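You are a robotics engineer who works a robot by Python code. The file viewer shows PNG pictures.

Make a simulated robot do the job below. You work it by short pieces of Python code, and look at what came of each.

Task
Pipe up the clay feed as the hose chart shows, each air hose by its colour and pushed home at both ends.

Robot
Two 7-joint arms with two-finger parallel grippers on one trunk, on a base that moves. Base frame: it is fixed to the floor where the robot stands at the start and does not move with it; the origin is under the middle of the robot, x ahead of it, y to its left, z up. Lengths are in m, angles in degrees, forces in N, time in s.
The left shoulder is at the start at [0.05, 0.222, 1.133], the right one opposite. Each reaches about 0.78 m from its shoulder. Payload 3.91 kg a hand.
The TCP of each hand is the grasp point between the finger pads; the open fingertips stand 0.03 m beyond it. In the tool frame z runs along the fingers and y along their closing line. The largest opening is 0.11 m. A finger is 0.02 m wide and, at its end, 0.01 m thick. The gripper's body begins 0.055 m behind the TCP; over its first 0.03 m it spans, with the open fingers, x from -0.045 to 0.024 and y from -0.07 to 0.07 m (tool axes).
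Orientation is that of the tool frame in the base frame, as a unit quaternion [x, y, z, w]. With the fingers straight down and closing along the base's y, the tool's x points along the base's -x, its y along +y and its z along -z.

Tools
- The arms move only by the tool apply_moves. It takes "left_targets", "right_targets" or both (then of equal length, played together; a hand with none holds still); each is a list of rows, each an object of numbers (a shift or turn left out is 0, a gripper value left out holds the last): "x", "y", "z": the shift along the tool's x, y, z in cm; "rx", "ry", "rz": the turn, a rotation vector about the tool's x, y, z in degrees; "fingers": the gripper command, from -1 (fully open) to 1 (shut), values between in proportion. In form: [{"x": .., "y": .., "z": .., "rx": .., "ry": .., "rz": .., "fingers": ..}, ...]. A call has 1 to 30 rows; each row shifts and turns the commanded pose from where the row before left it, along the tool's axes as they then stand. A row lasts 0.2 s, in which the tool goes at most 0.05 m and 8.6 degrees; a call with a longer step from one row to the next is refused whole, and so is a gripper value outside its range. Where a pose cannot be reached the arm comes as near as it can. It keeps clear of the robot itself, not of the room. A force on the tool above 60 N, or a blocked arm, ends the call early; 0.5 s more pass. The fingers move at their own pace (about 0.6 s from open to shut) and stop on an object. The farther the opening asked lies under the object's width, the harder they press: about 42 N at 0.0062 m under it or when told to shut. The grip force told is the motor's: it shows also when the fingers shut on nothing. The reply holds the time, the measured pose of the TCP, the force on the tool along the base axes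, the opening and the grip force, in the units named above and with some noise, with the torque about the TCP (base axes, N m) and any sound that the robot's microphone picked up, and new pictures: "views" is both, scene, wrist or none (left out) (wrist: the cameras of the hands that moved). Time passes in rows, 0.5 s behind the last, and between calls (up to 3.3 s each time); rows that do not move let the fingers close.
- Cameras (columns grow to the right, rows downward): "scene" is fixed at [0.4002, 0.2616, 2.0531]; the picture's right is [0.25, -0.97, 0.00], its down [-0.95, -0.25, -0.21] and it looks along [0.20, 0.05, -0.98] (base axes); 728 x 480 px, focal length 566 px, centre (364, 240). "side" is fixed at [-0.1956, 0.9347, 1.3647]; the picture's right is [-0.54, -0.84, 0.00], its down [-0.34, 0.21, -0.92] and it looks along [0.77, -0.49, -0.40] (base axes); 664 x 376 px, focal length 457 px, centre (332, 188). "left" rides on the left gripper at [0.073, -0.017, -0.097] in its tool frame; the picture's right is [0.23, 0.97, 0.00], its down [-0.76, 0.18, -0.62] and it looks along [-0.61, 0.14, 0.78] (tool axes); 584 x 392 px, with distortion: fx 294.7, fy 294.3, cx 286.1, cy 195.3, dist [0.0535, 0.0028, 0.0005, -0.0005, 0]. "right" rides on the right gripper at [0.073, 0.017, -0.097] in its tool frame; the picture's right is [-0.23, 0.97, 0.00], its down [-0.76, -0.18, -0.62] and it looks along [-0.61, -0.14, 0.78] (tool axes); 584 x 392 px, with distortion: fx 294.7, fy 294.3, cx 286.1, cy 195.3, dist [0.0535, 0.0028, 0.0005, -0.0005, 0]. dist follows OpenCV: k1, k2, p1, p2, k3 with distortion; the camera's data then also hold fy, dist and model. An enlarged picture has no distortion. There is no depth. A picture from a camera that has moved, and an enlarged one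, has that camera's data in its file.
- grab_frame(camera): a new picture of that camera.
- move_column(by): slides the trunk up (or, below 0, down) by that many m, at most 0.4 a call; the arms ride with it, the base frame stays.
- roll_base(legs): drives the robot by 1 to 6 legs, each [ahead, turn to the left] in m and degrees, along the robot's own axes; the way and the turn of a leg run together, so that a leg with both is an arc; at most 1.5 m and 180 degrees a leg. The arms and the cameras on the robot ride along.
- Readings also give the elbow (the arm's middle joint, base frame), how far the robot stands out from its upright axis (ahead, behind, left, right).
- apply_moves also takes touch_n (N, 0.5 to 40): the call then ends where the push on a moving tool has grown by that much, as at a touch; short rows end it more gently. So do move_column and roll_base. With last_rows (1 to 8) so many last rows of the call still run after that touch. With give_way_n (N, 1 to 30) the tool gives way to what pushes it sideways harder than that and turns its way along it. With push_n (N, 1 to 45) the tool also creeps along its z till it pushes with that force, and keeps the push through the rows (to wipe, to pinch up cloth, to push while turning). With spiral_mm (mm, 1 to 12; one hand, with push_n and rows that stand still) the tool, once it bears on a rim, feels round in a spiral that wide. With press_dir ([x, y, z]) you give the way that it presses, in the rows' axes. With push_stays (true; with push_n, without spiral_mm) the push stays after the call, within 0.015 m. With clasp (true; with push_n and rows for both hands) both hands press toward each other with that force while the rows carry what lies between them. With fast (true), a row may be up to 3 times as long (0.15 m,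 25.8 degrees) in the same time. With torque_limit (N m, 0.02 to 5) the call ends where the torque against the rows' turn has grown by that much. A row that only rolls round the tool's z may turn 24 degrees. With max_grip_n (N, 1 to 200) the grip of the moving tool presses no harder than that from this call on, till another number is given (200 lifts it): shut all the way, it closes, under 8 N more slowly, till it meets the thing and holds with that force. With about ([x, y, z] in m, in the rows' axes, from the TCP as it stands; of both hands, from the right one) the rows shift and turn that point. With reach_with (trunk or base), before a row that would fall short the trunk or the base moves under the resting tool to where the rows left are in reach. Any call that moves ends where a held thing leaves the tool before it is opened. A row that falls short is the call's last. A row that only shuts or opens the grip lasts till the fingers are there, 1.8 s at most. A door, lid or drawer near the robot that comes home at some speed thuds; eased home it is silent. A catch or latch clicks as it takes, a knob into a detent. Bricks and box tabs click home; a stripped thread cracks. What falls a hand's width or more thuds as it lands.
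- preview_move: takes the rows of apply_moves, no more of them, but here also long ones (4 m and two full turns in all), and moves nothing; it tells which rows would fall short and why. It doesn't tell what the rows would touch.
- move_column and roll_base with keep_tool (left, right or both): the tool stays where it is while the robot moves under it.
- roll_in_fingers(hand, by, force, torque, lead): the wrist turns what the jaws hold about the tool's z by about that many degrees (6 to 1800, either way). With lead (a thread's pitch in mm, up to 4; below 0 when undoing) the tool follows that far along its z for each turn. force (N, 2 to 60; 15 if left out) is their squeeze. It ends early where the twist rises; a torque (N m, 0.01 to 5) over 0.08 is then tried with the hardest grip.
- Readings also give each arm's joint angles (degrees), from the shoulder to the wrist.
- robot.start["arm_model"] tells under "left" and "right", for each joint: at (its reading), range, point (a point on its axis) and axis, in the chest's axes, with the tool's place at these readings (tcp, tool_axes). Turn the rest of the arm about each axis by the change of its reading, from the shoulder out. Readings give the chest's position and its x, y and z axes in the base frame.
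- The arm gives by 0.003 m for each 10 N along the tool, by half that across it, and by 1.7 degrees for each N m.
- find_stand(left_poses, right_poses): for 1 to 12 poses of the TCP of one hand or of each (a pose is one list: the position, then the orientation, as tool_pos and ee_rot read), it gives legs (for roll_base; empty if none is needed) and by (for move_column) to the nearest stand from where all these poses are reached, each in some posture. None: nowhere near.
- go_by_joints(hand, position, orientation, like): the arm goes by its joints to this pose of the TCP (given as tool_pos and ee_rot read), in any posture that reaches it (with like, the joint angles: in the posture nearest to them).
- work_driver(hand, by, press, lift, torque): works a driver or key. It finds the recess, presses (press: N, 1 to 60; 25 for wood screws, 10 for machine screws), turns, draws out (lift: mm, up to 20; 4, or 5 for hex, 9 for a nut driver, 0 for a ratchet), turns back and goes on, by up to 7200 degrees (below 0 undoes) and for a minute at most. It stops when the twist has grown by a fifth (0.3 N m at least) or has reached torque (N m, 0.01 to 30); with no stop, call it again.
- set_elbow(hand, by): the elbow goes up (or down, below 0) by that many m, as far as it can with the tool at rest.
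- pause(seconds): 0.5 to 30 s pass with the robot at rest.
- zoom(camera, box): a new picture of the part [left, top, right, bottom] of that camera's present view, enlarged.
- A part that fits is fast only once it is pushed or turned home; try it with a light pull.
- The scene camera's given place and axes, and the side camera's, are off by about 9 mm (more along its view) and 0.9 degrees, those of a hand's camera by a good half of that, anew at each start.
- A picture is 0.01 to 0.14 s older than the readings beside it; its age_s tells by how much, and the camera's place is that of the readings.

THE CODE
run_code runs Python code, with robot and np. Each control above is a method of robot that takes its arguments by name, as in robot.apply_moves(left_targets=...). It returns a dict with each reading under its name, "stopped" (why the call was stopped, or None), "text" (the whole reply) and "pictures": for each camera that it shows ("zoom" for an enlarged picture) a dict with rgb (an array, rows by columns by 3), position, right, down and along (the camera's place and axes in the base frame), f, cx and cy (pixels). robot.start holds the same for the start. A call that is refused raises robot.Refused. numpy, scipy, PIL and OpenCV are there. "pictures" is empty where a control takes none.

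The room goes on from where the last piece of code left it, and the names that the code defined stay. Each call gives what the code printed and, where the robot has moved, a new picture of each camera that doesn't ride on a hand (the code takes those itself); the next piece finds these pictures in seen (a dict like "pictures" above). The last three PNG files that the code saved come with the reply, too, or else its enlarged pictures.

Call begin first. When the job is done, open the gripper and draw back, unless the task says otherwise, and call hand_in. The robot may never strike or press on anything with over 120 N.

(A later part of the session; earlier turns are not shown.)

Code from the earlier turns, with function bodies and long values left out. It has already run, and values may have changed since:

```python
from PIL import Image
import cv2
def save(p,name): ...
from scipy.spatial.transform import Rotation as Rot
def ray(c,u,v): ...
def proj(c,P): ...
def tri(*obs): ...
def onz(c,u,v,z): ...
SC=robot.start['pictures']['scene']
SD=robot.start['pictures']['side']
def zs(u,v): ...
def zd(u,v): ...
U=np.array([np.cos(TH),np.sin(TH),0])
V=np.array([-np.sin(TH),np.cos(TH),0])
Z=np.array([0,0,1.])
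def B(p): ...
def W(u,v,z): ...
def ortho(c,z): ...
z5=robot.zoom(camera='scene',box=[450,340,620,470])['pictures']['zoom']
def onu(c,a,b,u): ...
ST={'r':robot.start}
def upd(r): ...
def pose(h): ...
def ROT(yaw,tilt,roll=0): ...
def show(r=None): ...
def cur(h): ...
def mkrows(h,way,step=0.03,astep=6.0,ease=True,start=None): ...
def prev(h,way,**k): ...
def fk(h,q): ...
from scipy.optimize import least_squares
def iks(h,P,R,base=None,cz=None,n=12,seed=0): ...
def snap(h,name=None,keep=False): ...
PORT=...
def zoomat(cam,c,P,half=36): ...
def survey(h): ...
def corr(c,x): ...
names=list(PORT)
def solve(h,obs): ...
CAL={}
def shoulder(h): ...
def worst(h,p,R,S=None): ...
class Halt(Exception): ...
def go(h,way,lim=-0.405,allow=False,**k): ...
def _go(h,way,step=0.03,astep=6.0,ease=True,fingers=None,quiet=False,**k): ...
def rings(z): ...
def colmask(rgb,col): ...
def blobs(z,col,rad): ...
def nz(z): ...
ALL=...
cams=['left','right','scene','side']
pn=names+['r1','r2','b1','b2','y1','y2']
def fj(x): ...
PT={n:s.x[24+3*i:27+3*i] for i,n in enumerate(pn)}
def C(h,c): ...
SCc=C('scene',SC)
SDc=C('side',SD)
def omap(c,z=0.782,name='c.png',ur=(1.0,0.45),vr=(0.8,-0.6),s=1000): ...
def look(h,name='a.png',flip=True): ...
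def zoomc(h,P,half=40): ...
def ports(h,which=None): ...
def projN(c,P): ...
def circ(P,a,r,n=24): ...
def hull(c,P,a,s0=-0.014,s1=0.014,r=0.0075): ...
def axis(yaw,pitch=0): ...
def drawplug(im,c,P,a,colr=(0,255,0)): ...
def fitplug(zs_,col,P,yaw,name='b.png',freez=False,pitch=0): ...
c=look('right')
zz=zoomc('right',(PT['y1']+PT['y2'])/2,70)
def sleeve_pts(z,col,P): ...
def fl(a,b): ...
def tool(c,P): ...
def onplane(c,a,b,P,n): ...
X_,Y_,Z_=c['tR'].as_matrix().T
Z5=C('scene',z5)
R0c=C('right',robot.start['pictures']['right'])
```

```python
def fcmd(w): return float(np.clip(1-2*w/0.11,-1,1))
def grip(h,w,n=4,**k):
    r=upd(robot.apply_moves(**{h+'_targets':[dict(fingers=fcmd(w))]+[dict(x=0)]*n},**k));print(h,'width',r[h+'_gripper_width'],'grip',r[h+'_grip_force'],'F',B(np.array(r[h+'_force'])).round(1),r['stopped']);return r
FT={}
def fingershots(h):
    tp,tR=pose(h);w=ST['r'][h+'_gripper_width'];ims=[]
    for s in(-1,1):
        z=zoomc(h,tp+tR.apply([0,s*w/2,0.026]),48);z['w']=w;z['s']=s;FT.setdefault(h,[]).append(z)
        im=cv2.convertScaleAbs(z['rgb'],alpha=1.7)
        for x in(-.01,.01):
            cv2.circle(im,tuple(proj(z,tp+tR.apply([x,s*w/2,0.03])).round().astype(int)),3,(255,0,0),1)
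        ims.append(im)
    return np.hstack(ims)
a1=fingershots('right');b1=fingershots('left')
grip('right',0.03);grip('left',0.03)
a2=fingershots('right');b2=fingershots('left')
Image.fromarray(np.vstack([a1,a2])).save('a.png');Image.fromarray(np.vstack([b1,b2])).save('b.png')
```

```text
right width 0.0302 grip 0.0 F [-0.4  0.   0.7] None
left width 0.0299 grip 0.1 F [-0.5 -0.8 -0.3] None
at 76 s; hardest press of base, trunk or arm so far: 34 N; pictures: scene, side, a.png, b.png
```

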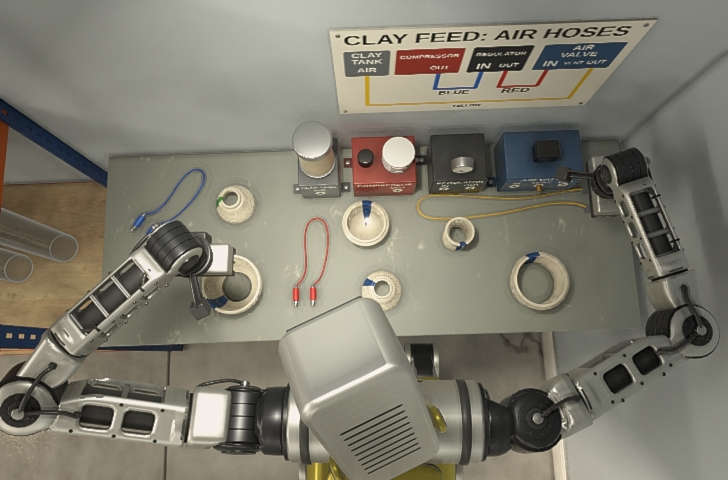

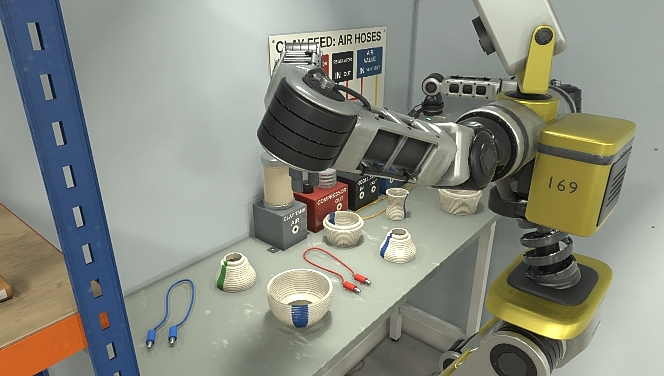

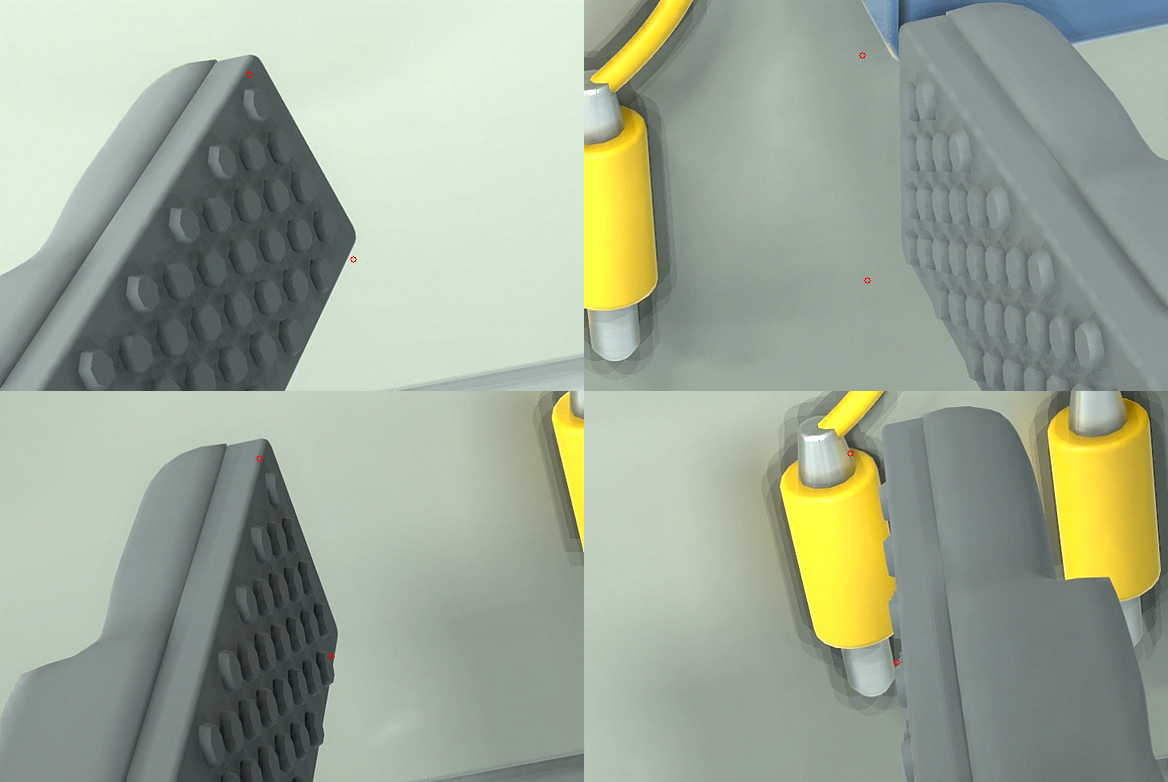

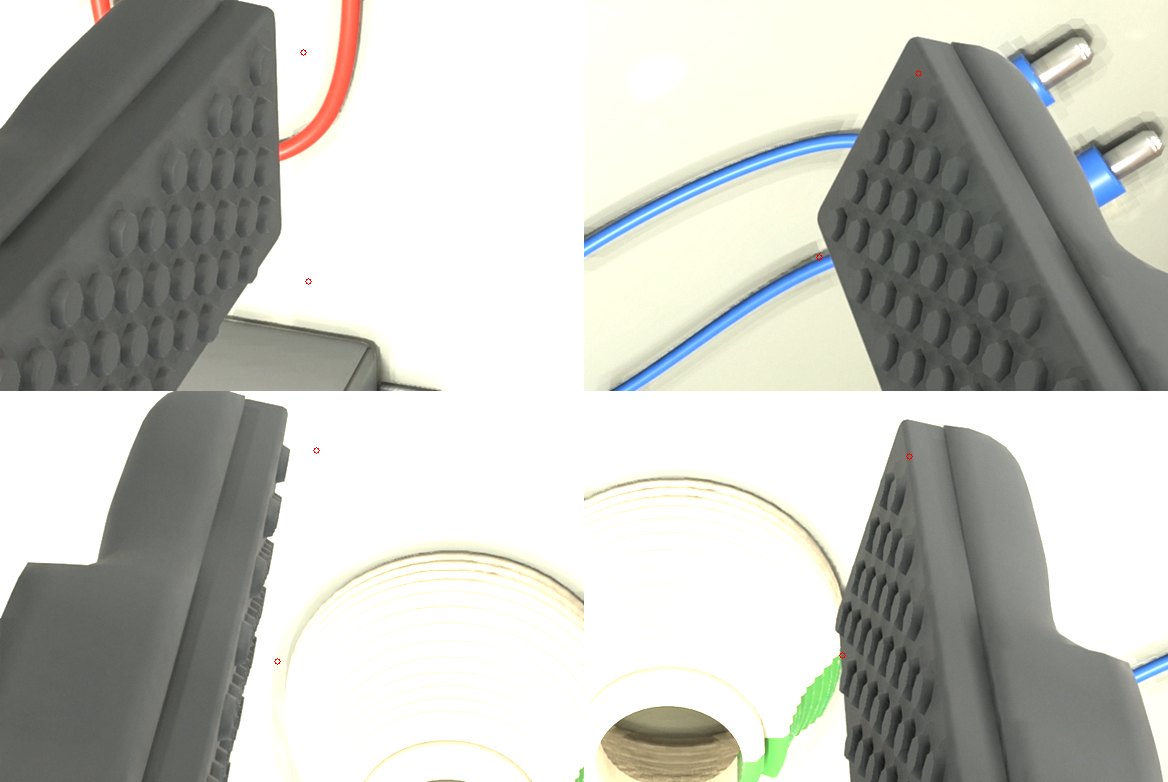

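```python
for h in ('left','right'):
    rel=[];cp=[];tp_=[];ax=[]
    for i in range(12):
        r=upd(robot.apply_moves(**{h+'_targets':[dict(x=0)]},views='wrist'));c=r['pictures'][h];tp,tR=pose(h)
        rel.append(tR.inv().apply(c['position']-tp));cp.append(c['position']);tp_.append(tp);ax.append(tR.inv().apply(np.array([c['right'],c['down'],c['along']])))
    print(h,np.mean(rel,0),np.std(rel,0),np.std(cp,0),np.std(tp_,0));print(np.mean(ax,0),np.std(ax,0).max())
print([robot.grab_frame(camera='right')['pictures']['right']['position'] for i in range(4)])
```

```text
left [ 0.0738 -0.0191 -0.0964] [0. 0. 0.] [0. 0. 0.] [0. 0. 0.]
[[ 0.2277  0.9738 -0.0015]
 [-0.7609  0.1769 -0.6245]
 [-0.6078  0.1433  0.7811]] 2.7638263472004846e-05
right [ 0.0729  0.0189 -0.0975] [0. 0. 0.] [0. 0. 0.] [0. 0. 0.]
[[-0.2258  0.9742 -0.0013]
 [-0.7617 -0.1774 -0.6233]
 [-0.6074 -0.1396  0.7821]] 3.712994598686602e-05
[array([ 0.8138, -0.02  ,  1.019 ]), array([ 0.8138, -0.02  ,  1.019 ]), array([ 0.8138, -0.02  ,  1.019 ]), array([ 0.8138, -0.02  ,  1.019 ])]
at 83 s; hardest press of base, trunk or arm so far: 34 N; pictures: scene, side
```

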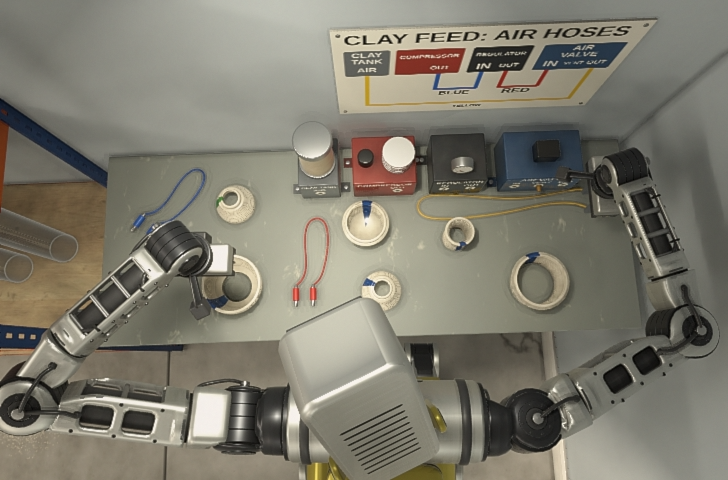

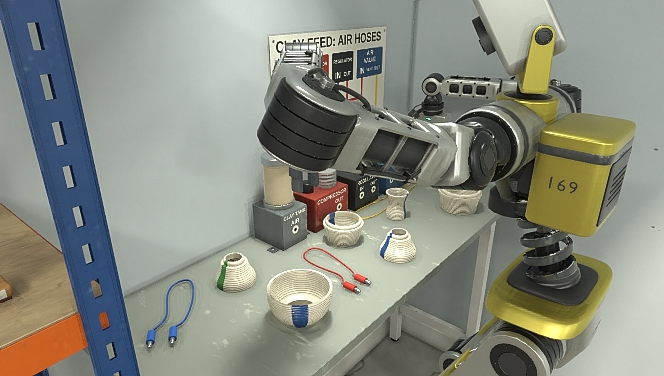

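```python
MOUNT={}
for h,s_ in (('right',1),('left',-1)):
    p=np.array([0.073,0.017*s_,-0.097]);al=np.array([-0.073,-0.017*s_,0.094]);al/=np.linalg.norm(al)
    rt=np.array([-0.017*s_,0.073,0]);rt/=np.linalg.norm(rt);MOUNT[h]=(p,np.array([rt,np.cross(al,rt),al]).T)
print(MOUNT)
def campose(h,c):
    A=np.array([c['right'],c['down'],c['along']]).T;R=Rot.from_matrix(A@MOUNT[h][1].T);return c['position']-R.apply(MOUNT[h][0]),R
def nomcam(h,z):
    d=nz(z);d['position']=MOUNT[h][0];d['right'],d['down'],d['along']=MOUNT[h][1].T;return d
FO=[('right',0,1,(253,53)),('right',0,-1,(357,237)),('right',1,1,(315,22)),('right',1,-1,(318,254)),('right',2,1,(268,45)),('right',2,-1,(339,240)),('right',3,1,(298,32)),
    ('left',0,1,(274,8)),('left',0,-1,(283,234)),('left',1,1,(329,35)),('left',1,-1,(232,219)),('left',2,1,(288,15)),('left',3,1,(319,26)),('left',3,-1,(251,226))]
def fj2(x):
    res=list(fj(x[:-3]));hw,dy,zt=x[-3:]
    for h,i,sx,px in FO:
        z=FT[h][i];k=cams.index(h);o,d=ray(corr(nomcam(h,z),x[6*k:6*k+6]),*px)
        P=np.array([sx*hw,z['s']*(z['w']/2+dy),zt]);res+=list(np.cross(P-o,d)/0.0002)
    return np.r_[res,(hw-0.01)/0.0005,(dy-0.0004)/0.0003,(zt-0.03)/0.0004]
s=least_squares(fj2,np.r_[np.concatenate([CAL[h] for h in cams]),np.concatenate([PT[n] for n in pn]),0.01,0.0004,0.03],x_scale=0.001,loss='soft_l1')
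sd=np.sqrt(np.diag(np.linalg.inv(s.jac.T@s.jac)))
for k,h in enumerate(cams):
    CAL[h]=s.x[6*k:6*k+6];print(h,(CAL[h][:3]*1000).round(1),np.degrees(CAL[h][3:]).round(2),(sd[6*k:6*k+3]*1000).round(1))
PT={n:s.x[24+3*i:27+3*i] for i,n in enumerate(pn)}
for i,n in enumerate(pn): print(n,B(PT[n]),(sd[24+3*i:27+3*i]*1000).round(1))
print(s.x[-3:]);print(np.linalg.norm(s.fun[:3*len(ALL)].reshape(-1,3),axis=1).round(1));print(np.linalg.norm(s.fun[-3-3*len(FO):-3].reshape(-1,3),axis=1).round(1))
for n in names: PORT[n]=PT[n]
SCc=C('scene',SC);SDc=C('side',SD)
PC={}
def pose(h):
    key=(ST['r']['clock'],h)
    if key not in PC: PC[key]=campose(h,robot.grab_frame(camera=h)['pictures'][h])
    return PC[key]
c=look('right',None);zz=zoomc('right',(PT['y1']+PT['y2'])/2,70)
print('box corner',B(onu(c,*fl(196,283),PORT['vout']@U)),B(onz(c,*fl(196,283),0.877)),B(onz(c,*fl(0,319),0.877)))
X_,Y_,Z_=c['tR'].as_matrix().T
for a in [(87,181),(533,115),(8,97)]: print('rail',tool(c,onplane(c,*fl(*a),c['tp']+0.024*X_,X_)))
```

```text
{'right': (array([ 0.073,  0.017, -0.097]), array([[-0.2268, -0.7615, -0.6072],
       [ 0.9739, -0.1773, -0.1414],
       [ 0.    , -0.6234,  0.7819]])), 'left': (array([ 0.073, -0.017, -0.097]), array([[ 0.2268, -0.7615, -0.6072],
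       [ 0.9739,  0.1773,  0.1414],
       [ 0.    , -0.6234,  0.7819]]))}
left [ 4.3  2.2 -0.7] [ 0.17 -0.16 -0.19] [0.3 0.4 0.5]
right [ 5.5  4.1 -3. ] [ 0.43  0.22 -0.41] [0.4 0.5 0.5]
scene [ 7.8  2.2 -8.9] [-0.66 -0.89 -0.41] [6.1 8.7 2.4]
side [ 6.9 -6.7 -8.8] [ 0.4  -0.05  0.14] [3.8 4.4 4.1]
tank [0.8131 0.2327 0.8243] [0.6 0.5 0.7]
comp [0.8136 0.0574 0.8242] [0.6 0.5 0.7]
regin [ 0.8141 -0.0473  0.8242] [0.6 0.5 0.7]
regout [ 0.8143 -0.1075  0.8243] [0.7 0.5 0.7]
vin [ 0.8149 -0.2075  0.8243] [0.7 0.5 0.7]
vout [ 0.8151 -0.3173  0.8242] [1.  0.8 0.7]
r1 [0.5892 0.2947 0.7874] [0.7 0.7 1.2]
r2 [0.5893 0.2558 0.7874] [0.8 0.7 1.2]
b1 [0.7698 0.6586 0.7874] [1.2 1.9 1.2]
b2 [0.7475 0.6266 0.7875] [1.1 1.7 1.2]
y1 [ 0.7959 -0.4142  0.7872] [1.6 1.7 1.2]
y2 [ 0.7544 -0.4146  0.7876] [1.5 1.6 1.2]
[0.0098 0.0008 0.03  ]
[0.5 0.6 1.  1.2 0.7 0.7 1.5 2.  0.7 0.6 0.7 1.2 1.1 0.7 0.8 1.  0.4 0.8 0.9 0.9 1.4 0.4 0.4 0.3 1.2 0.9 0.8 0.8 0.3 0.9 1.1 0.5 0.7 0.3 0.8 1.  0.6
 0.3 0.3 0.5 0.3 0.5 0.3 0.7 0.2 0.7 0.3 0.5 1.8 1.3 0.6 1.  0.1 1.1 1.7 0.8 1.2 0.3 0.3 0.4 0.2 0.1 0.6 0.3 0.3 0.2 0.2 0.3 0. ]
[1.4 0.4 0.7 1.3 0.4 1.4 0.6 0.7 1.1 0.4 0.6 0.2 0.2 1. ]
box corner [ 0.8151 -0.3368  0.8857] [ 0.8174 -0.3418  0.877 ] [ 0.9074 -0.346   0.877 ]
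rail [ 0.024   0.0534 -0.0574]
rail [ 0.024  -0.0463 -0.0564]
rail [ 0.024   0.0538 -0.0757]
at 83 s; hardest press of base, trunk or arm so far: 34 N; pictures: 238_zoom.png
```

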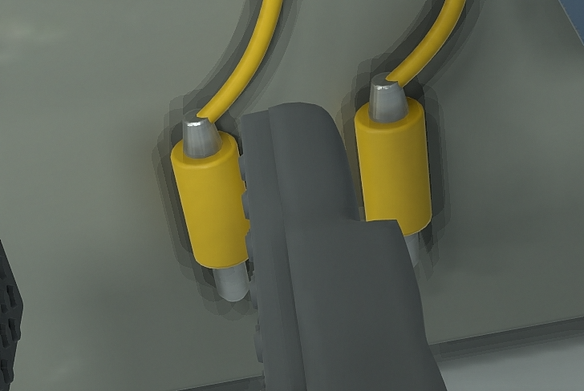

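```python
ZT=0.780;ZP=0.7874
def go(h,way,lim=-0.408,allow=False,**k):
    if isinstance(way,tuple): way=[way]
    p,R=cur(h)
    for p1,R1 in way:
        p1=p if p1 is None else np.array(p1);R1=R if R1 is None else R1
        for s in np.linspace(0.1,1,10):
            lo,hi,wv,d=worst(h,p+(p1-p)*s,R*Rot.from_rotvec((R.inv()*R1).as_rotvec()*s))
            if lo<lim or wv<-0.43 or hi>0.655 or d>0.583: raise Halt('guard: elbow %.3f..%.3f wrist v %.3f reach %.3f at %s'%(lo,hi,wv,d,B(p+(p1-p)*s)))
        p,R=p1,R1
    r=_go(h,way,**k)
    if r['stopped'] and not allow: raise Halt(r['stopped'])
    return r
def gpose(P,yaw,t,back=0.003,clear=0.001,roll=0):
    """TCP pose for a plug centre P lying on the bench"""
    R=ROT(yaw,t,roll);a=axis(yaw);tr=np.radians(abs(t))
    tipz=ZT+clear+0.0098*np.sin(tr)
    d=(ZP-tipz)/np.cos(tr)
    return P-back*a-R.apply([0,0,0.03-d]),R
go('left',(W(0.58,0.52,1.08),ROT(0,0)))
Y2=(W(0.7555,-0.4125,ZP),-91)
p,R=gpose(*Y2,20)
go('right',[(W(0.745,-0.39,0.90),ROT(-91,15)),(p+Z*0.04,R)],step=0.02);upd(robot.pause(seconds=0.5))
c=look('right');zz=zoomc('right',Y2[0],70);Y2=fitplug(zz,'yellow',Y2[0],-90)
```

```text
left err mm [ 0.5 -0.3  1.7] deg 0.4 F [-0.2  0.2  0.2] w 0.0299 el [0.31 0.61 1.25] q [ 38 115 -23 122 116 -93  21] None []
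right err mm [-2.2  0.7 -0.6] deg 0.2 F [0.3 0.1 0.4] w 0.0302 el [ 0.47 -0.37  1.09] q [ 71  64 -84  77  65 -83 106] None []
yellow B [ 0.7556 -0.4151  0.7874] yaw -91.2  res 0.07
at 89 s; hardest press of base, trunk or arm so far: 34 N; pictures: scene, side, a.png, b.png
```

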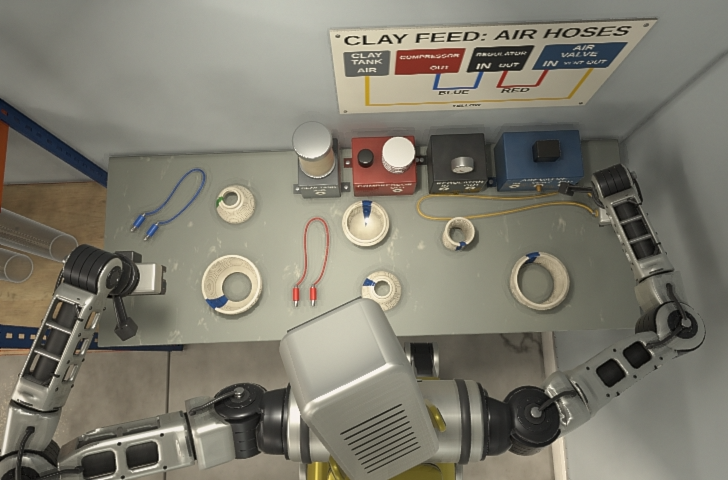

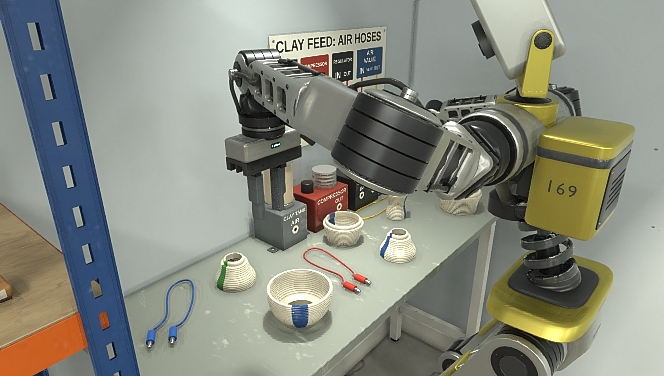

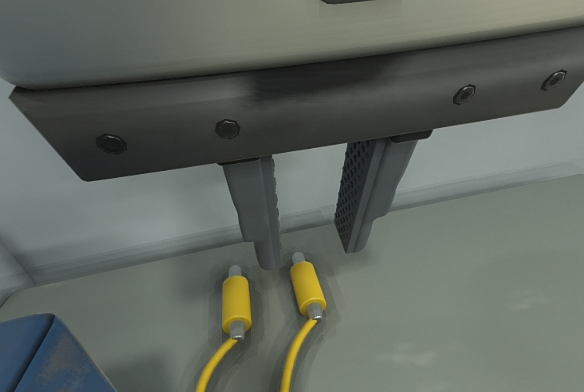

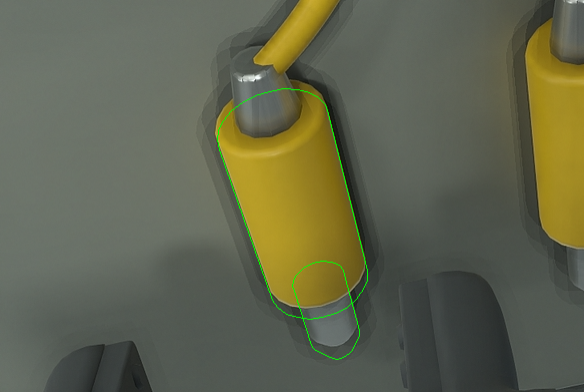

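```python
def shift(h,d,**k): return go(h,(cur(h)[0]+d,None),**k)
def tipz(h):
    p,R=pose(h);return min((p+R.apply([x,y,0.03]))[2] for x in(-.0098,.0098) for y in (-0.02,0.02))
p,R=gpose(W(0.7556,-0.414,ZP),-91,20,back=0.002)
go('right',(p+Z*0.012,R),step=0.01,touch_n=5)
r=go('right',(p-Z*0.004,R),step=0.002,ease=False,touch_n=3,allow=True);print('tip z',tipz('right'))
c=look('right')
```

```text
right err mm [-0.7 -0.4  0.4] deg 0.2 F [-0.2  0.8  0. ] w 0.0302 el [ 0.48 -0.37  1.08] q [ 68  62 -84  74  64 -79 106] None []
right err mm [ 0.4 -0.3  2.6] deg 0.2 F [-0.4  0.4  1.5] w 0.0302 el [ 0.48 -0.36  1.08] q [ 70  61 -88  73  65 -77 107] stopped in row 9 (right hand): the force on the tool changed by as much as was asked; the commanded pose now lies on the row's line, as far along as the tool got ["stopped in row 9 (right hand): the force on the tool changed by as much as was asked; the commanded pose now lies on the row's line, as far along as the tool got"]
tip z 0.779636193387506
at 93 s; hardest press of base, trunk or arm so far: 34 N; pictures: scene, side, a.png
```

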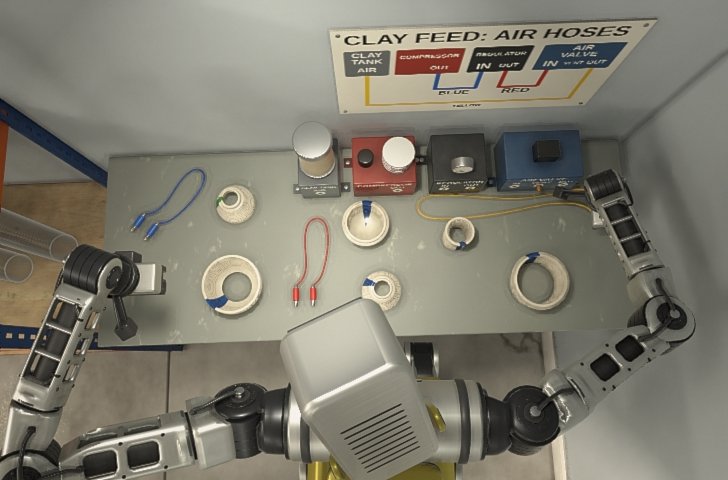

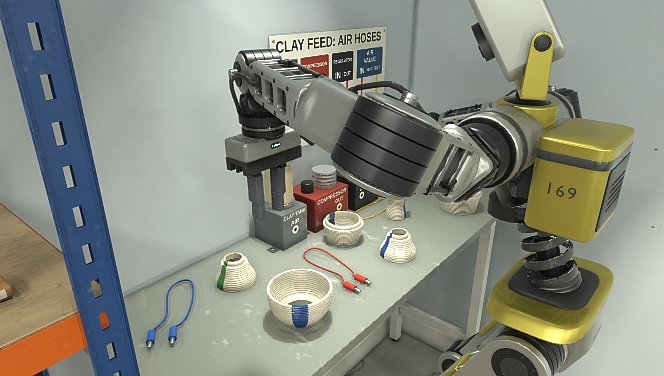

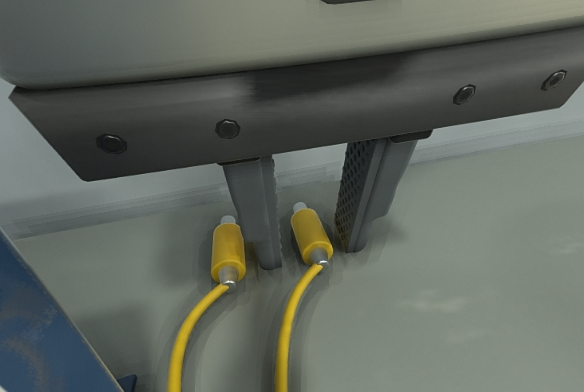

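```python
shift('right',Z*0.0008)
zz=zoomc('right',Y2[0],70);Y2=fitplug(zz,'yellow',Y2[0],-90)
grip('right',0.0,n=5)
za=zoomc('right',Y2[0],70);tp,tR=pose('right');HOLD={'right':(tR.inv().apply(Y2[0]-tp),tR.inv().apply(axis(-91)))};print(HOLD)
shift('right',Z*0.03,step=0.01)
def held(h):
    tp,tR=pose(h);return tp+tR.apply(HOLD[h][0]),tR.apply(HOLD[h][1])
zb=zoomc('right',held('right')[0],70);im=zb['rgb'].copy();drawplug(im,zb,*held('right'))
Image.fromarray(np.hstack([za['rgb'],im])).save('c.png');c=look('right')
```

```text
right err mm [1.8 2.  1.2] deg 0.2 F [ 0.1 -0.3 -0.9] w 0.0302 el [ 0.49 -0.37  1.08] q [ 70  61 -88  73  65 -77 107] None []
yellow B [ 0.7567 -0.4173  0.7874] yaw -91.0  res 0.23
right width 0.0132 grip 41.6 F [-0.4 -0.4 -0.6] None
{'right': (array([-0.0058,  0.0007,  0.0295]), array([-0.9383, -0.0065,  0.3458]))}
right err mm [ 2.2 -0.6 -1.1] deg 0.1 F [-0.5  0.8 -0.4] w 0.0132 el [ 0.48 -0.37  1.09] q [ 73  63 -87  76  65 -81 106] None []
at 97 s; hardest press of base, trunk or arm so far: 34 N; pictures: scene, side, b.png, c.png, a.png
```

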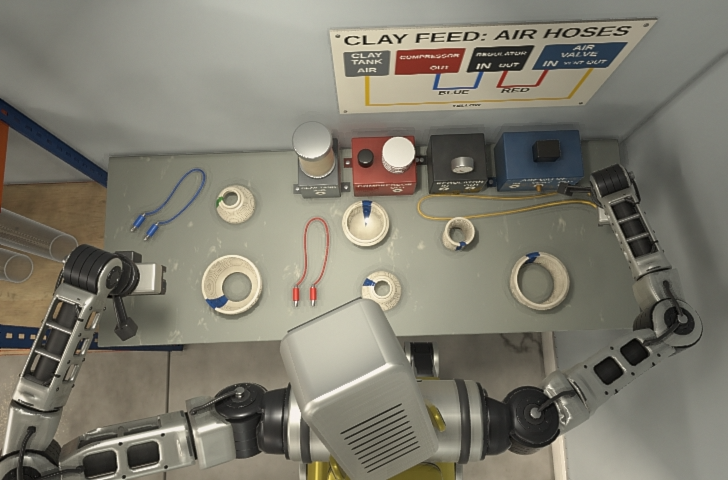

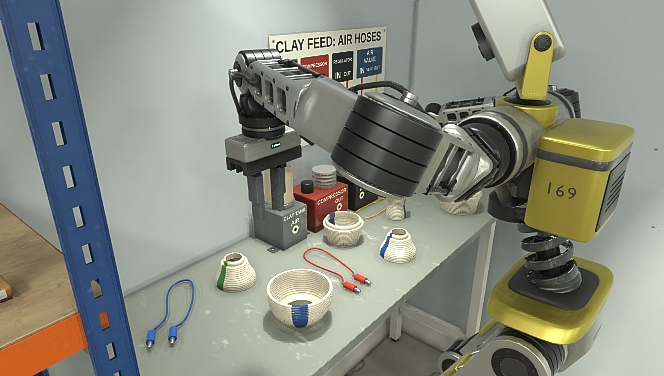

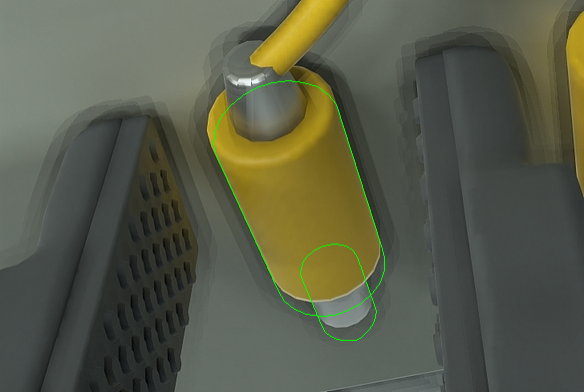

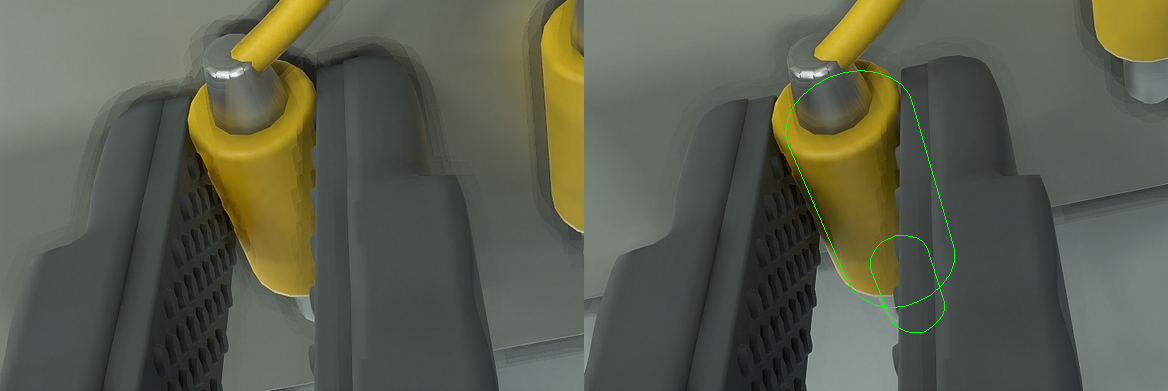

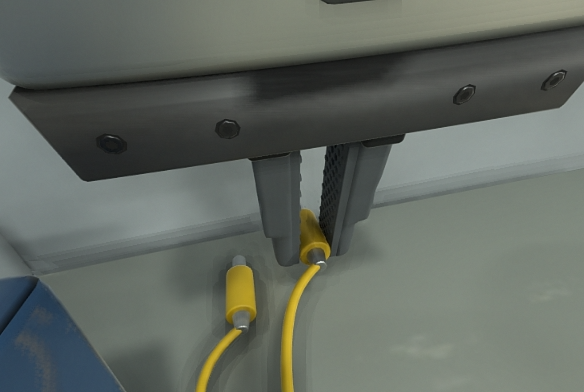

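```python
def tcam(h,z): return corr(nomcam(h,z),CAL[h])
def holdfrom(h,z,px,t,clear=0.0008):
    tr=np.radians(t);up=np.array([-np.sin(tr),0,-np.cos(tr)]);a=np.array([-np.cos(tr),0,np.sin(tr)])
    Q=np.array([0.0098 if t>=0 else -0.0098,0,0.03])+up*(0.0075-clear)
    rear=onplane(tcam(h,z),*px,Q,up);print('rear face',rear);rear[1]=0
    return rear+a*0.014,a
HOLD['right']=holdfrom('right',za,(252,110),20);print(HOLD)
im=za['rgb'].copy();drawplug(im,tcam('right',za),*HOLD['right']);Image.fromarray(im).save('b.png')
def pose(h):
    key=(ST['r']['clock'],h)
    if key not in PC:
        p,R=campose(h,robot.grab_frame(camera=h)['pictures'][h]);r=ST['r']
        PC[key]=((p+np.array(r[h+'_tool_pos']))/2,Rot.concatenate([R,Rot.from_quat(r[h+'_ee_rot'])]).mean())
    return PC[key]
def tcpfor(h,P,yaw,t):
    R=ROT(yaw,t);return P-R.apply(HOLD[h][0]),R
go('right',[tcpfor('right',W(0.75,-0.37,0.92),-80,20),tcpfor('right',W(0.76,-0.15,1.02),-40,20)],step=0.02)
c=look('right')
```

```text
rear face [0.0097 0.     0.0229]
{'right': (array([-0.0035,  0.    ,  0.0277]), array([-0.9397,  0.    ,  0.342 ]))}
right err mm [0.5 0.4 0.6] deg 0.2 F [-0.   0.2 -0.5] w 0.0132 el [ 0.54 -0.33  1.16] q [  94   50  -78  110   78 -106   94] None []
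at 102 s; hardest press of base, trunk or arm so far: 34 N; pictures: scene, side, b.png, a.png
```

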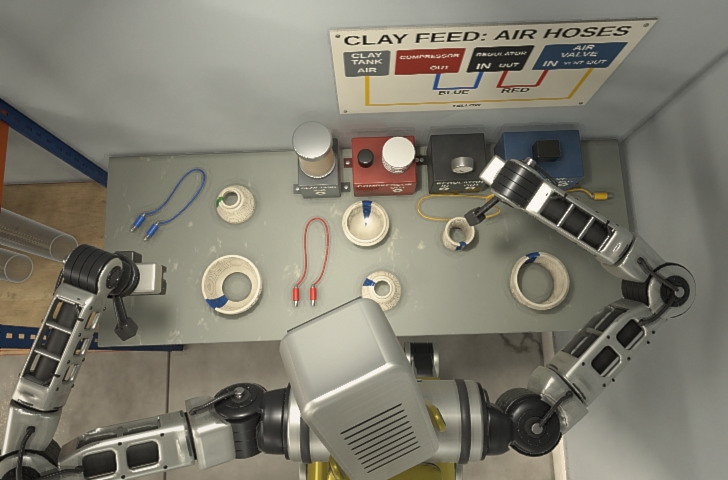

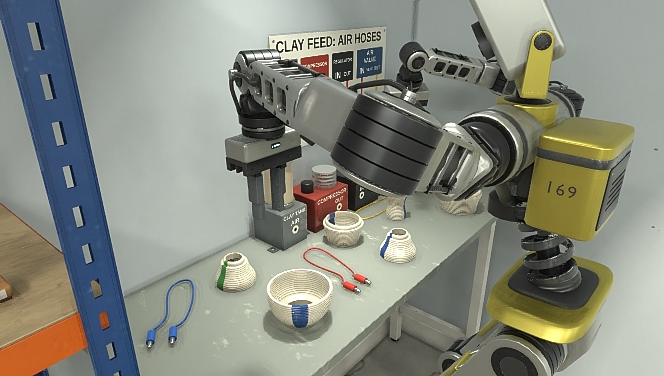

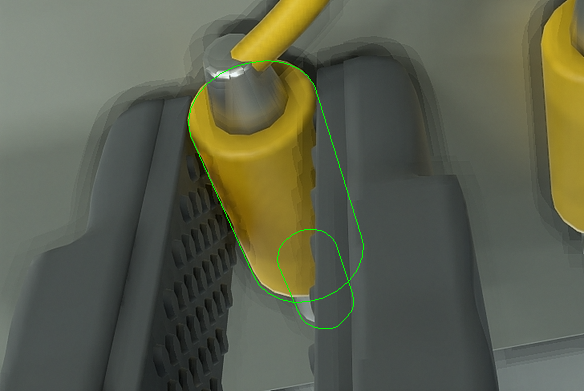

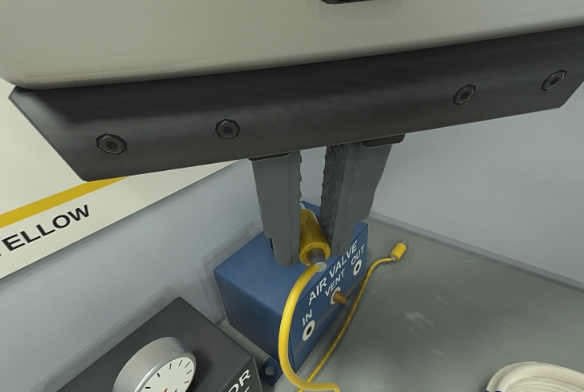

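```python
go('left',(W(0.66,0.49,1.03),ROT(-70,30)),fingers=-1);upd(robot.pause(seconds=0.5))
c=look('left','a.png')
z=zoomc('left',W(0.77,-0.05,0.9),110);Image.fromarray(z['rgb'][::-1,::-1]).save('b.png')
```

```text
left err mm [ 0.3  0.  -0.5] deg 0.2 F [-1.3 -0.   0. ] w 0.1103 el [0.35 0.63 1.17] q [ 52 100 -46 110 123 -77 -58] None []
at 106 s; hardest press of base, trunk or arm so far: 34 N; pictures: scene, side, a.png, b.png
```

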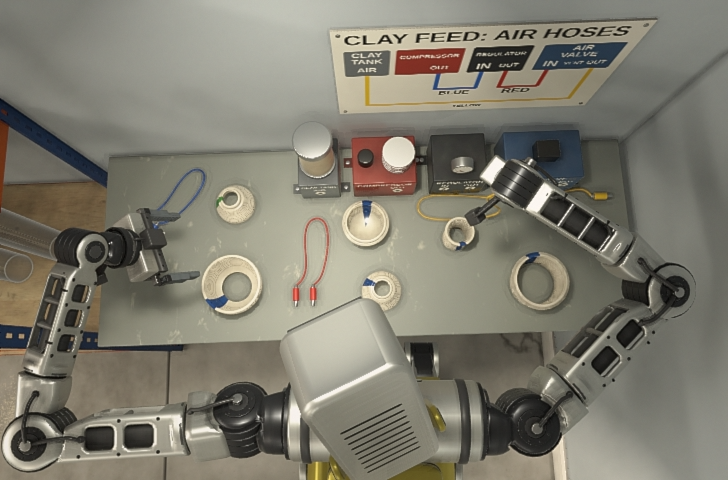

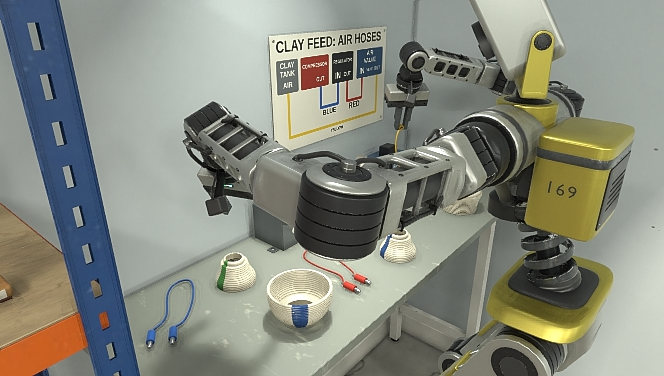

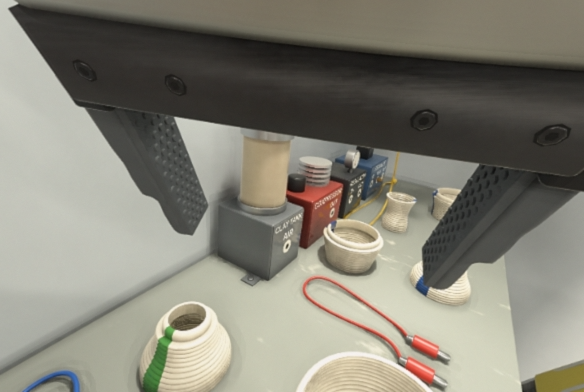

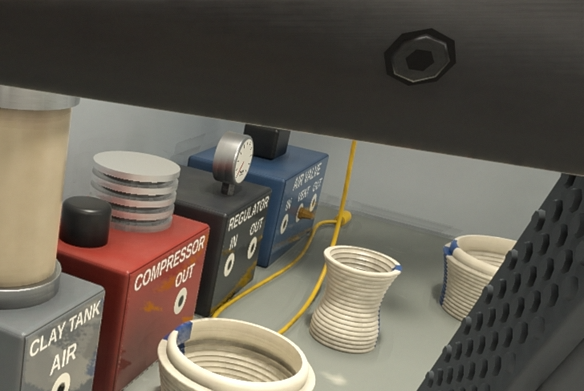

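```python
go('right',[tcpfor('right',W(0.80,-0.03,1.03),-15,20),tcpfor('right',W(0.822,0.08,1.035),0,20),tcpfor('right',W(0.822,0.215,1.035),0,20)],step=0.015)
upd(robot.pause(seconds=1))
c=look('left','a.png')
z=zoomc('left',W(0.77,0.10,0.86),110);Image.fromarray(z['rgb'][::-1,::-1]).save('b.png');c=look('right','c.png')
```

```text
right err mm [-0.9  0.3  0.6] deg 0.2 F [-0.3 -0.9 -0.8] w 0.0132 el [ 0.63 -0.05  1.18] q [ 99 -11 -81  60  75 -94  68] None []
at 115 s; hardest press of base, trunk or arm so far: 34 N; pictures: scene, side, a.png, b.png, c.png
```

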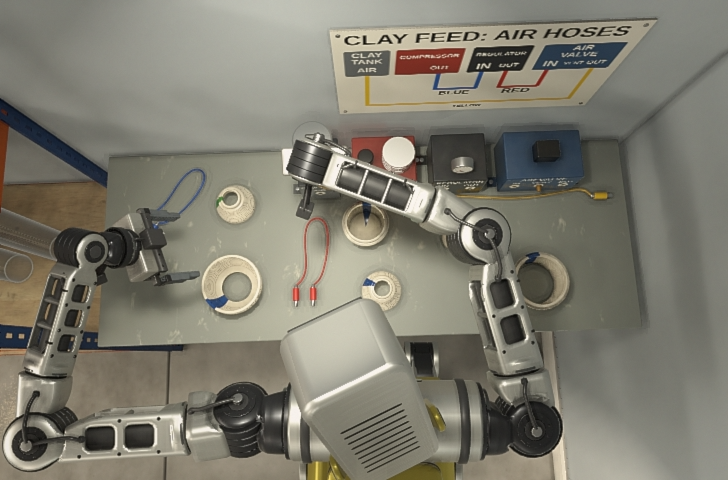

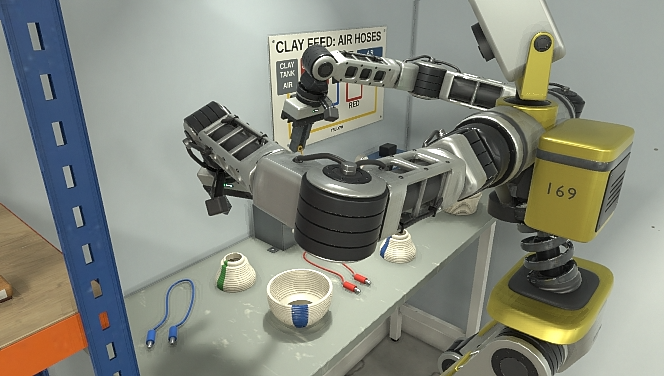

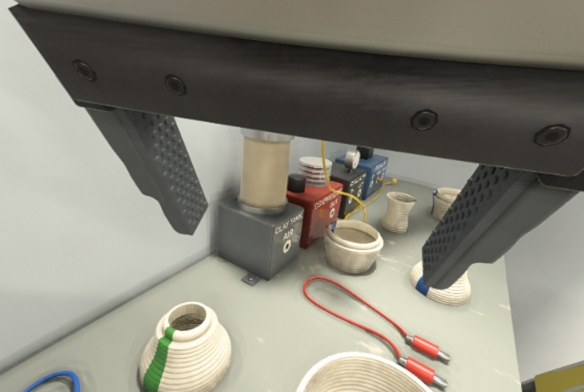

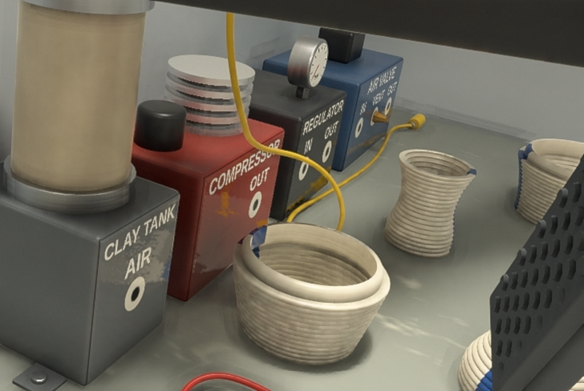

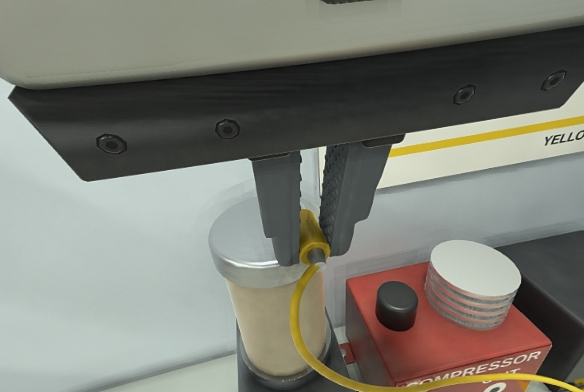

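```python
go('right',[tcpfor('right',W(0.772,0.233,1.035),0,20),tcpfor('right',W(0.772,0.233,0.90),0,20)],step=0.015)
upd(robot.pause(seconds=0.5))
c=look('left','a.png')
z=zoomc('left',W(0.77,0.10,0.84),110);Image.fromarray(z['rgb'][::-1,::-1]).save('b.png');c=look('right','c.png')
```

```text
right err mm [-0.3 -1.1 -0.1] deg 0.2 F [ 0.8 -0.  -0.1] w 0.0132 el [ 0.63 -0.05  1.12] q [ 87  -9 -92  74  67 -85  84] None []
at 120 s; hardest press of base, trunk or arm so far: 34 N; pictures: scene, side, a.png, b.png, c.png
```

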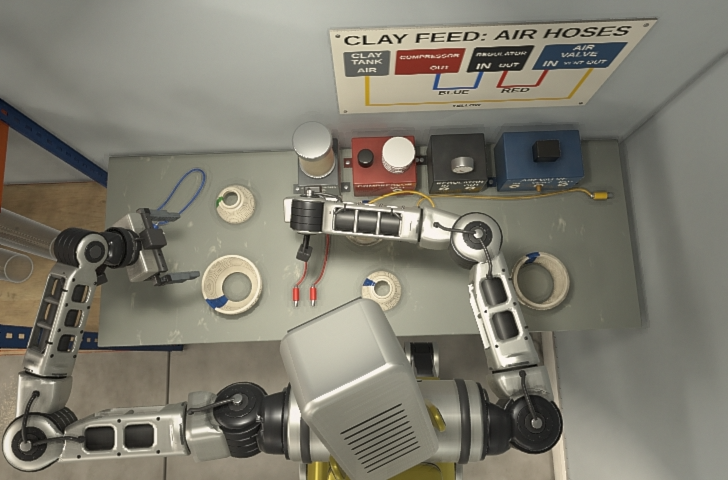

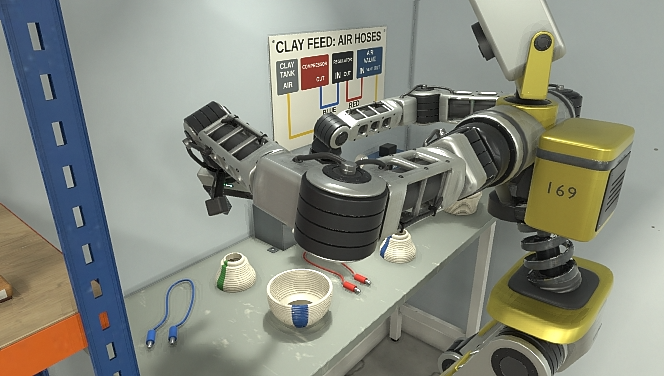

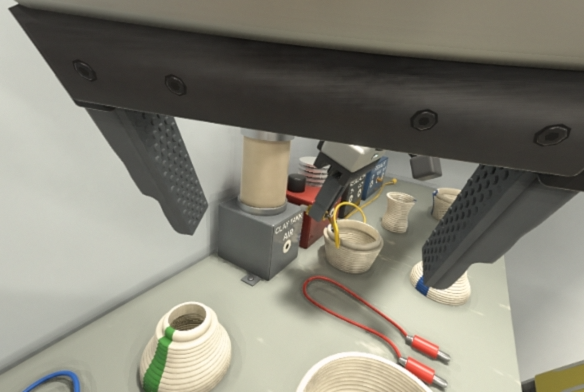

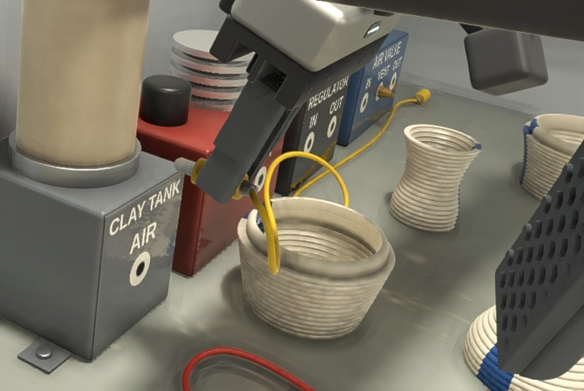

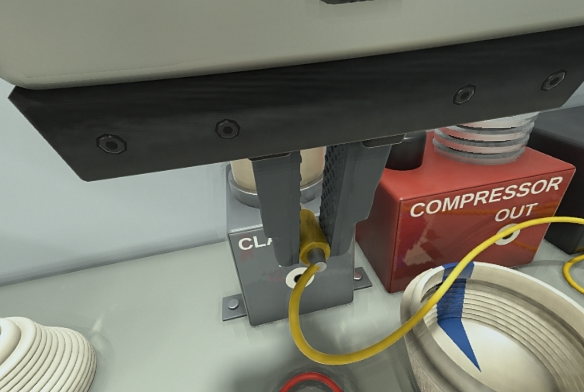

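```python
PYAW=0.2
def aim(h,port,gap,t,dv=0,dz=0): return tcpfor(h,PORT[port]-axis(PYAW)*(0.028+gap)+V*dv+Z*dz,PYAW,t)
def check(h,obs,port,half=40):
    upd(robot.pause(seconds=0.5));ims=[]
    for cam in (h,obs):
        if cam is None: continue
        z=zoomc(cam,PORT[port]-U*0.012,60 if cam==h else half);im=z['rgb'].copy();drawplug(im,z,*held(h))
        cv2.polylines(im,[projN(z,circ(PORT[port],U,0.011,40)).round().astype(int)],True,(255,0,255),1)
        cv2.polylines(im,[projN(z,circ(PORT[port],U,0.0045,40)).round().astype(int)],True,(255,0,255),1)
        im=cv2.resize(im,(584,392));raw=cv2.resize(z['rgb'],(584,392))
        if cam in('left','right'): im=im[::-1,::-1];raw=raw[::-1,::-1]
        ims.append(np.vstack([raw,im]));ST['z'+cam]=z
    Image.fromarray(np.hstack(ims)).save('b.png')
    P,a=held(h);print('tip - port mm',(B(P+a*0.028-PORT[port])*1000).round(1))
go('right',aim('right','tank',0.008,20),step=0.012,touch_n=6)
check('right','left','tank',30)
```

```text
right err mm [-0.1 -0.9 -0.4] deg 0.2 F [-0.8 -0.8  0. ] w 0.0132 el [ 0.63 -0.04  1.07] q [ 78 -10 -97  69  61 -78  83] None []
tip - port mm [-8.2 -0.6 -0.4]
at 124 s; hardest press of base, trunk or arm so far: 34 N; pictures: scene, side, b.png
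```

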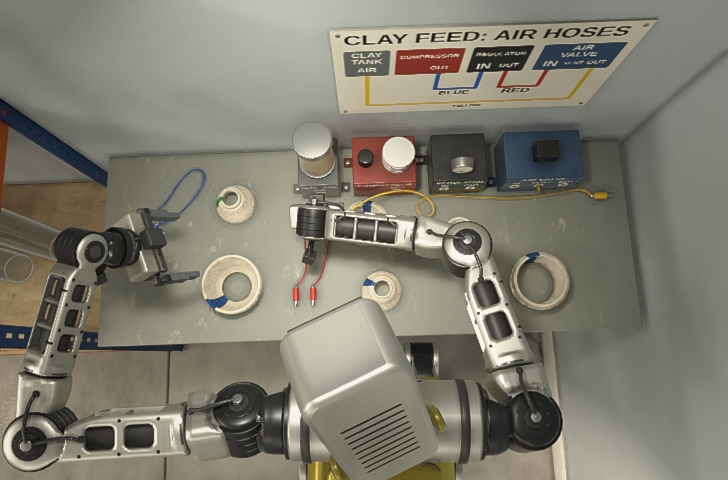

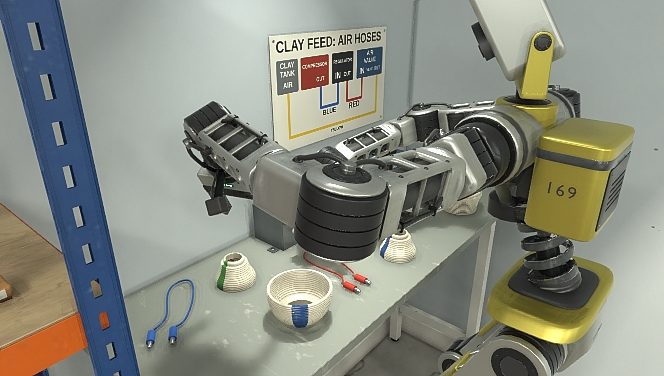

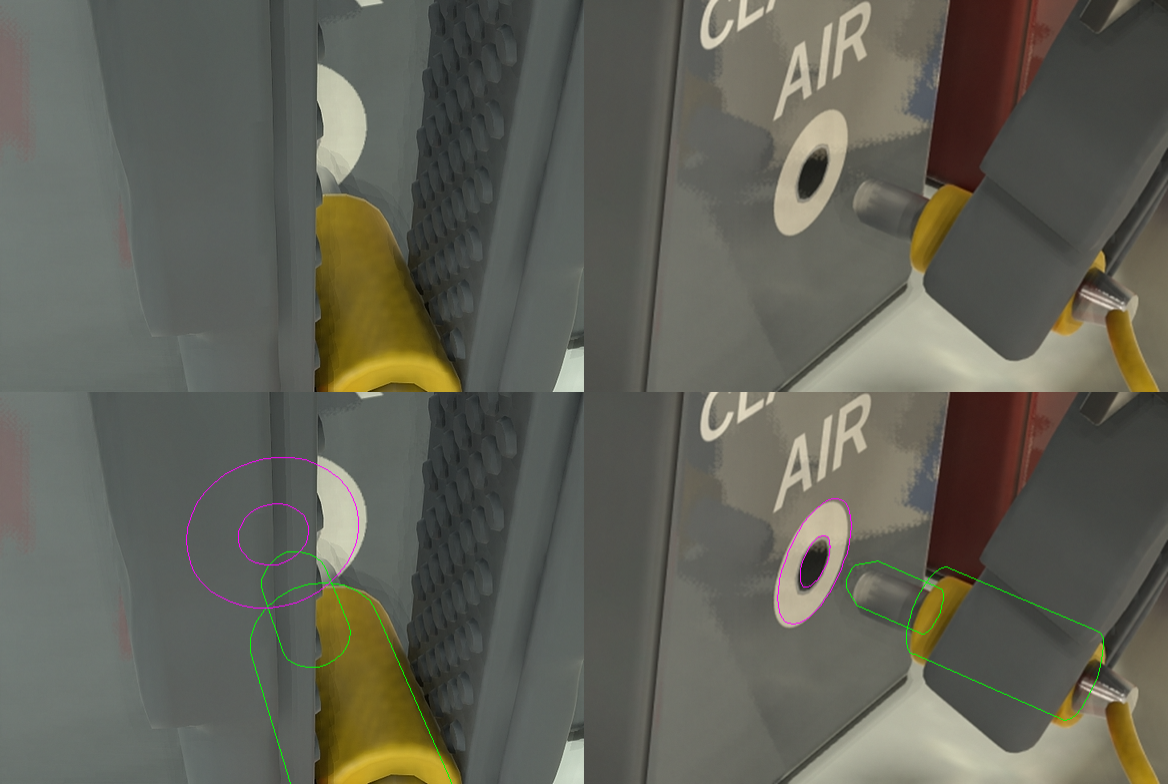

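```python
def rel(h,d,n=1,still=0,**k):
    R=pose(h)[1];t=R.inv().apply(d)*100/n
    rows=[dict(x=float(t[0]),y=float(t[1]),z=float(t[2]))]*n+[dict(x=0)]*still
    return upd(robot.apply_moves(**{h+'_targets':rows},**k))
def extra(r): return [l for l in r['text'].split('\n') if not l.startswith(('left_','right_','clock','trunk','robot x','stands','chest','hardest press of base, trunk or arm so far: 34 N','stops so far','right joints allow','left joints allow'))]
def feed(h,port,steps,fmax=12,**k):
    for s_ in steps:
        r=rel(h,axis(PYAW)*s_/1000,still=3,**k);P,a=held(h);F=B(np.array(r[h+'_force']))
        print('tip mm',(B(P+a*0.028-PORT[port])*1000).round(1),'F',F.round(1),r['stopped'],extra(r))
        if np.linalg.norm(F)>fmax or r['stopped']: break
rel('right',Z*0.001)
feed('right','tank',[5,2,2,2,2,2,2,2,2,2,2],fmax=8)
check('right','left','tank',30)
```

```text
tip mm [-3.6  1.7  0.7] F [-1.1  0.2  1. ] None []
tip mm [-1.2  0.5  0.7] F [ 0.2 -1.   0.3] None []
tip mm [1.3 1.  1.1] F [-0.5  0.4 -0.1] None []
tip mm [2.7 0.4 1.2] F [-0.  -0.4 -0.2] None []
tip mm [5.3 0.1 0.7] F [-2.  -2.3  0.5] None []
tip mm [ 6.9 -0.3  0.2] F [-3.9 -3.3 -0.7] None []
tip mm [ 7.7 -0.5  0. ] F [-3.7 -2.  -1.7] None []
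tip mm [ 9.4 -0.   1.1] F [-4.3 -1.8 -0.3] None []
tip mm [9.9 0.3 0. ] F [-6.  -0.7 -2.2] None []
tip mm [10.7  0.6  0.5] F [-10.1  -2.6   1.2] None []
tip - port mm [10.8  0.7  0.5]
at 134 s; hardest press of base, trunk or arm so far: 34 N; pictures: scene, side, b.png
```

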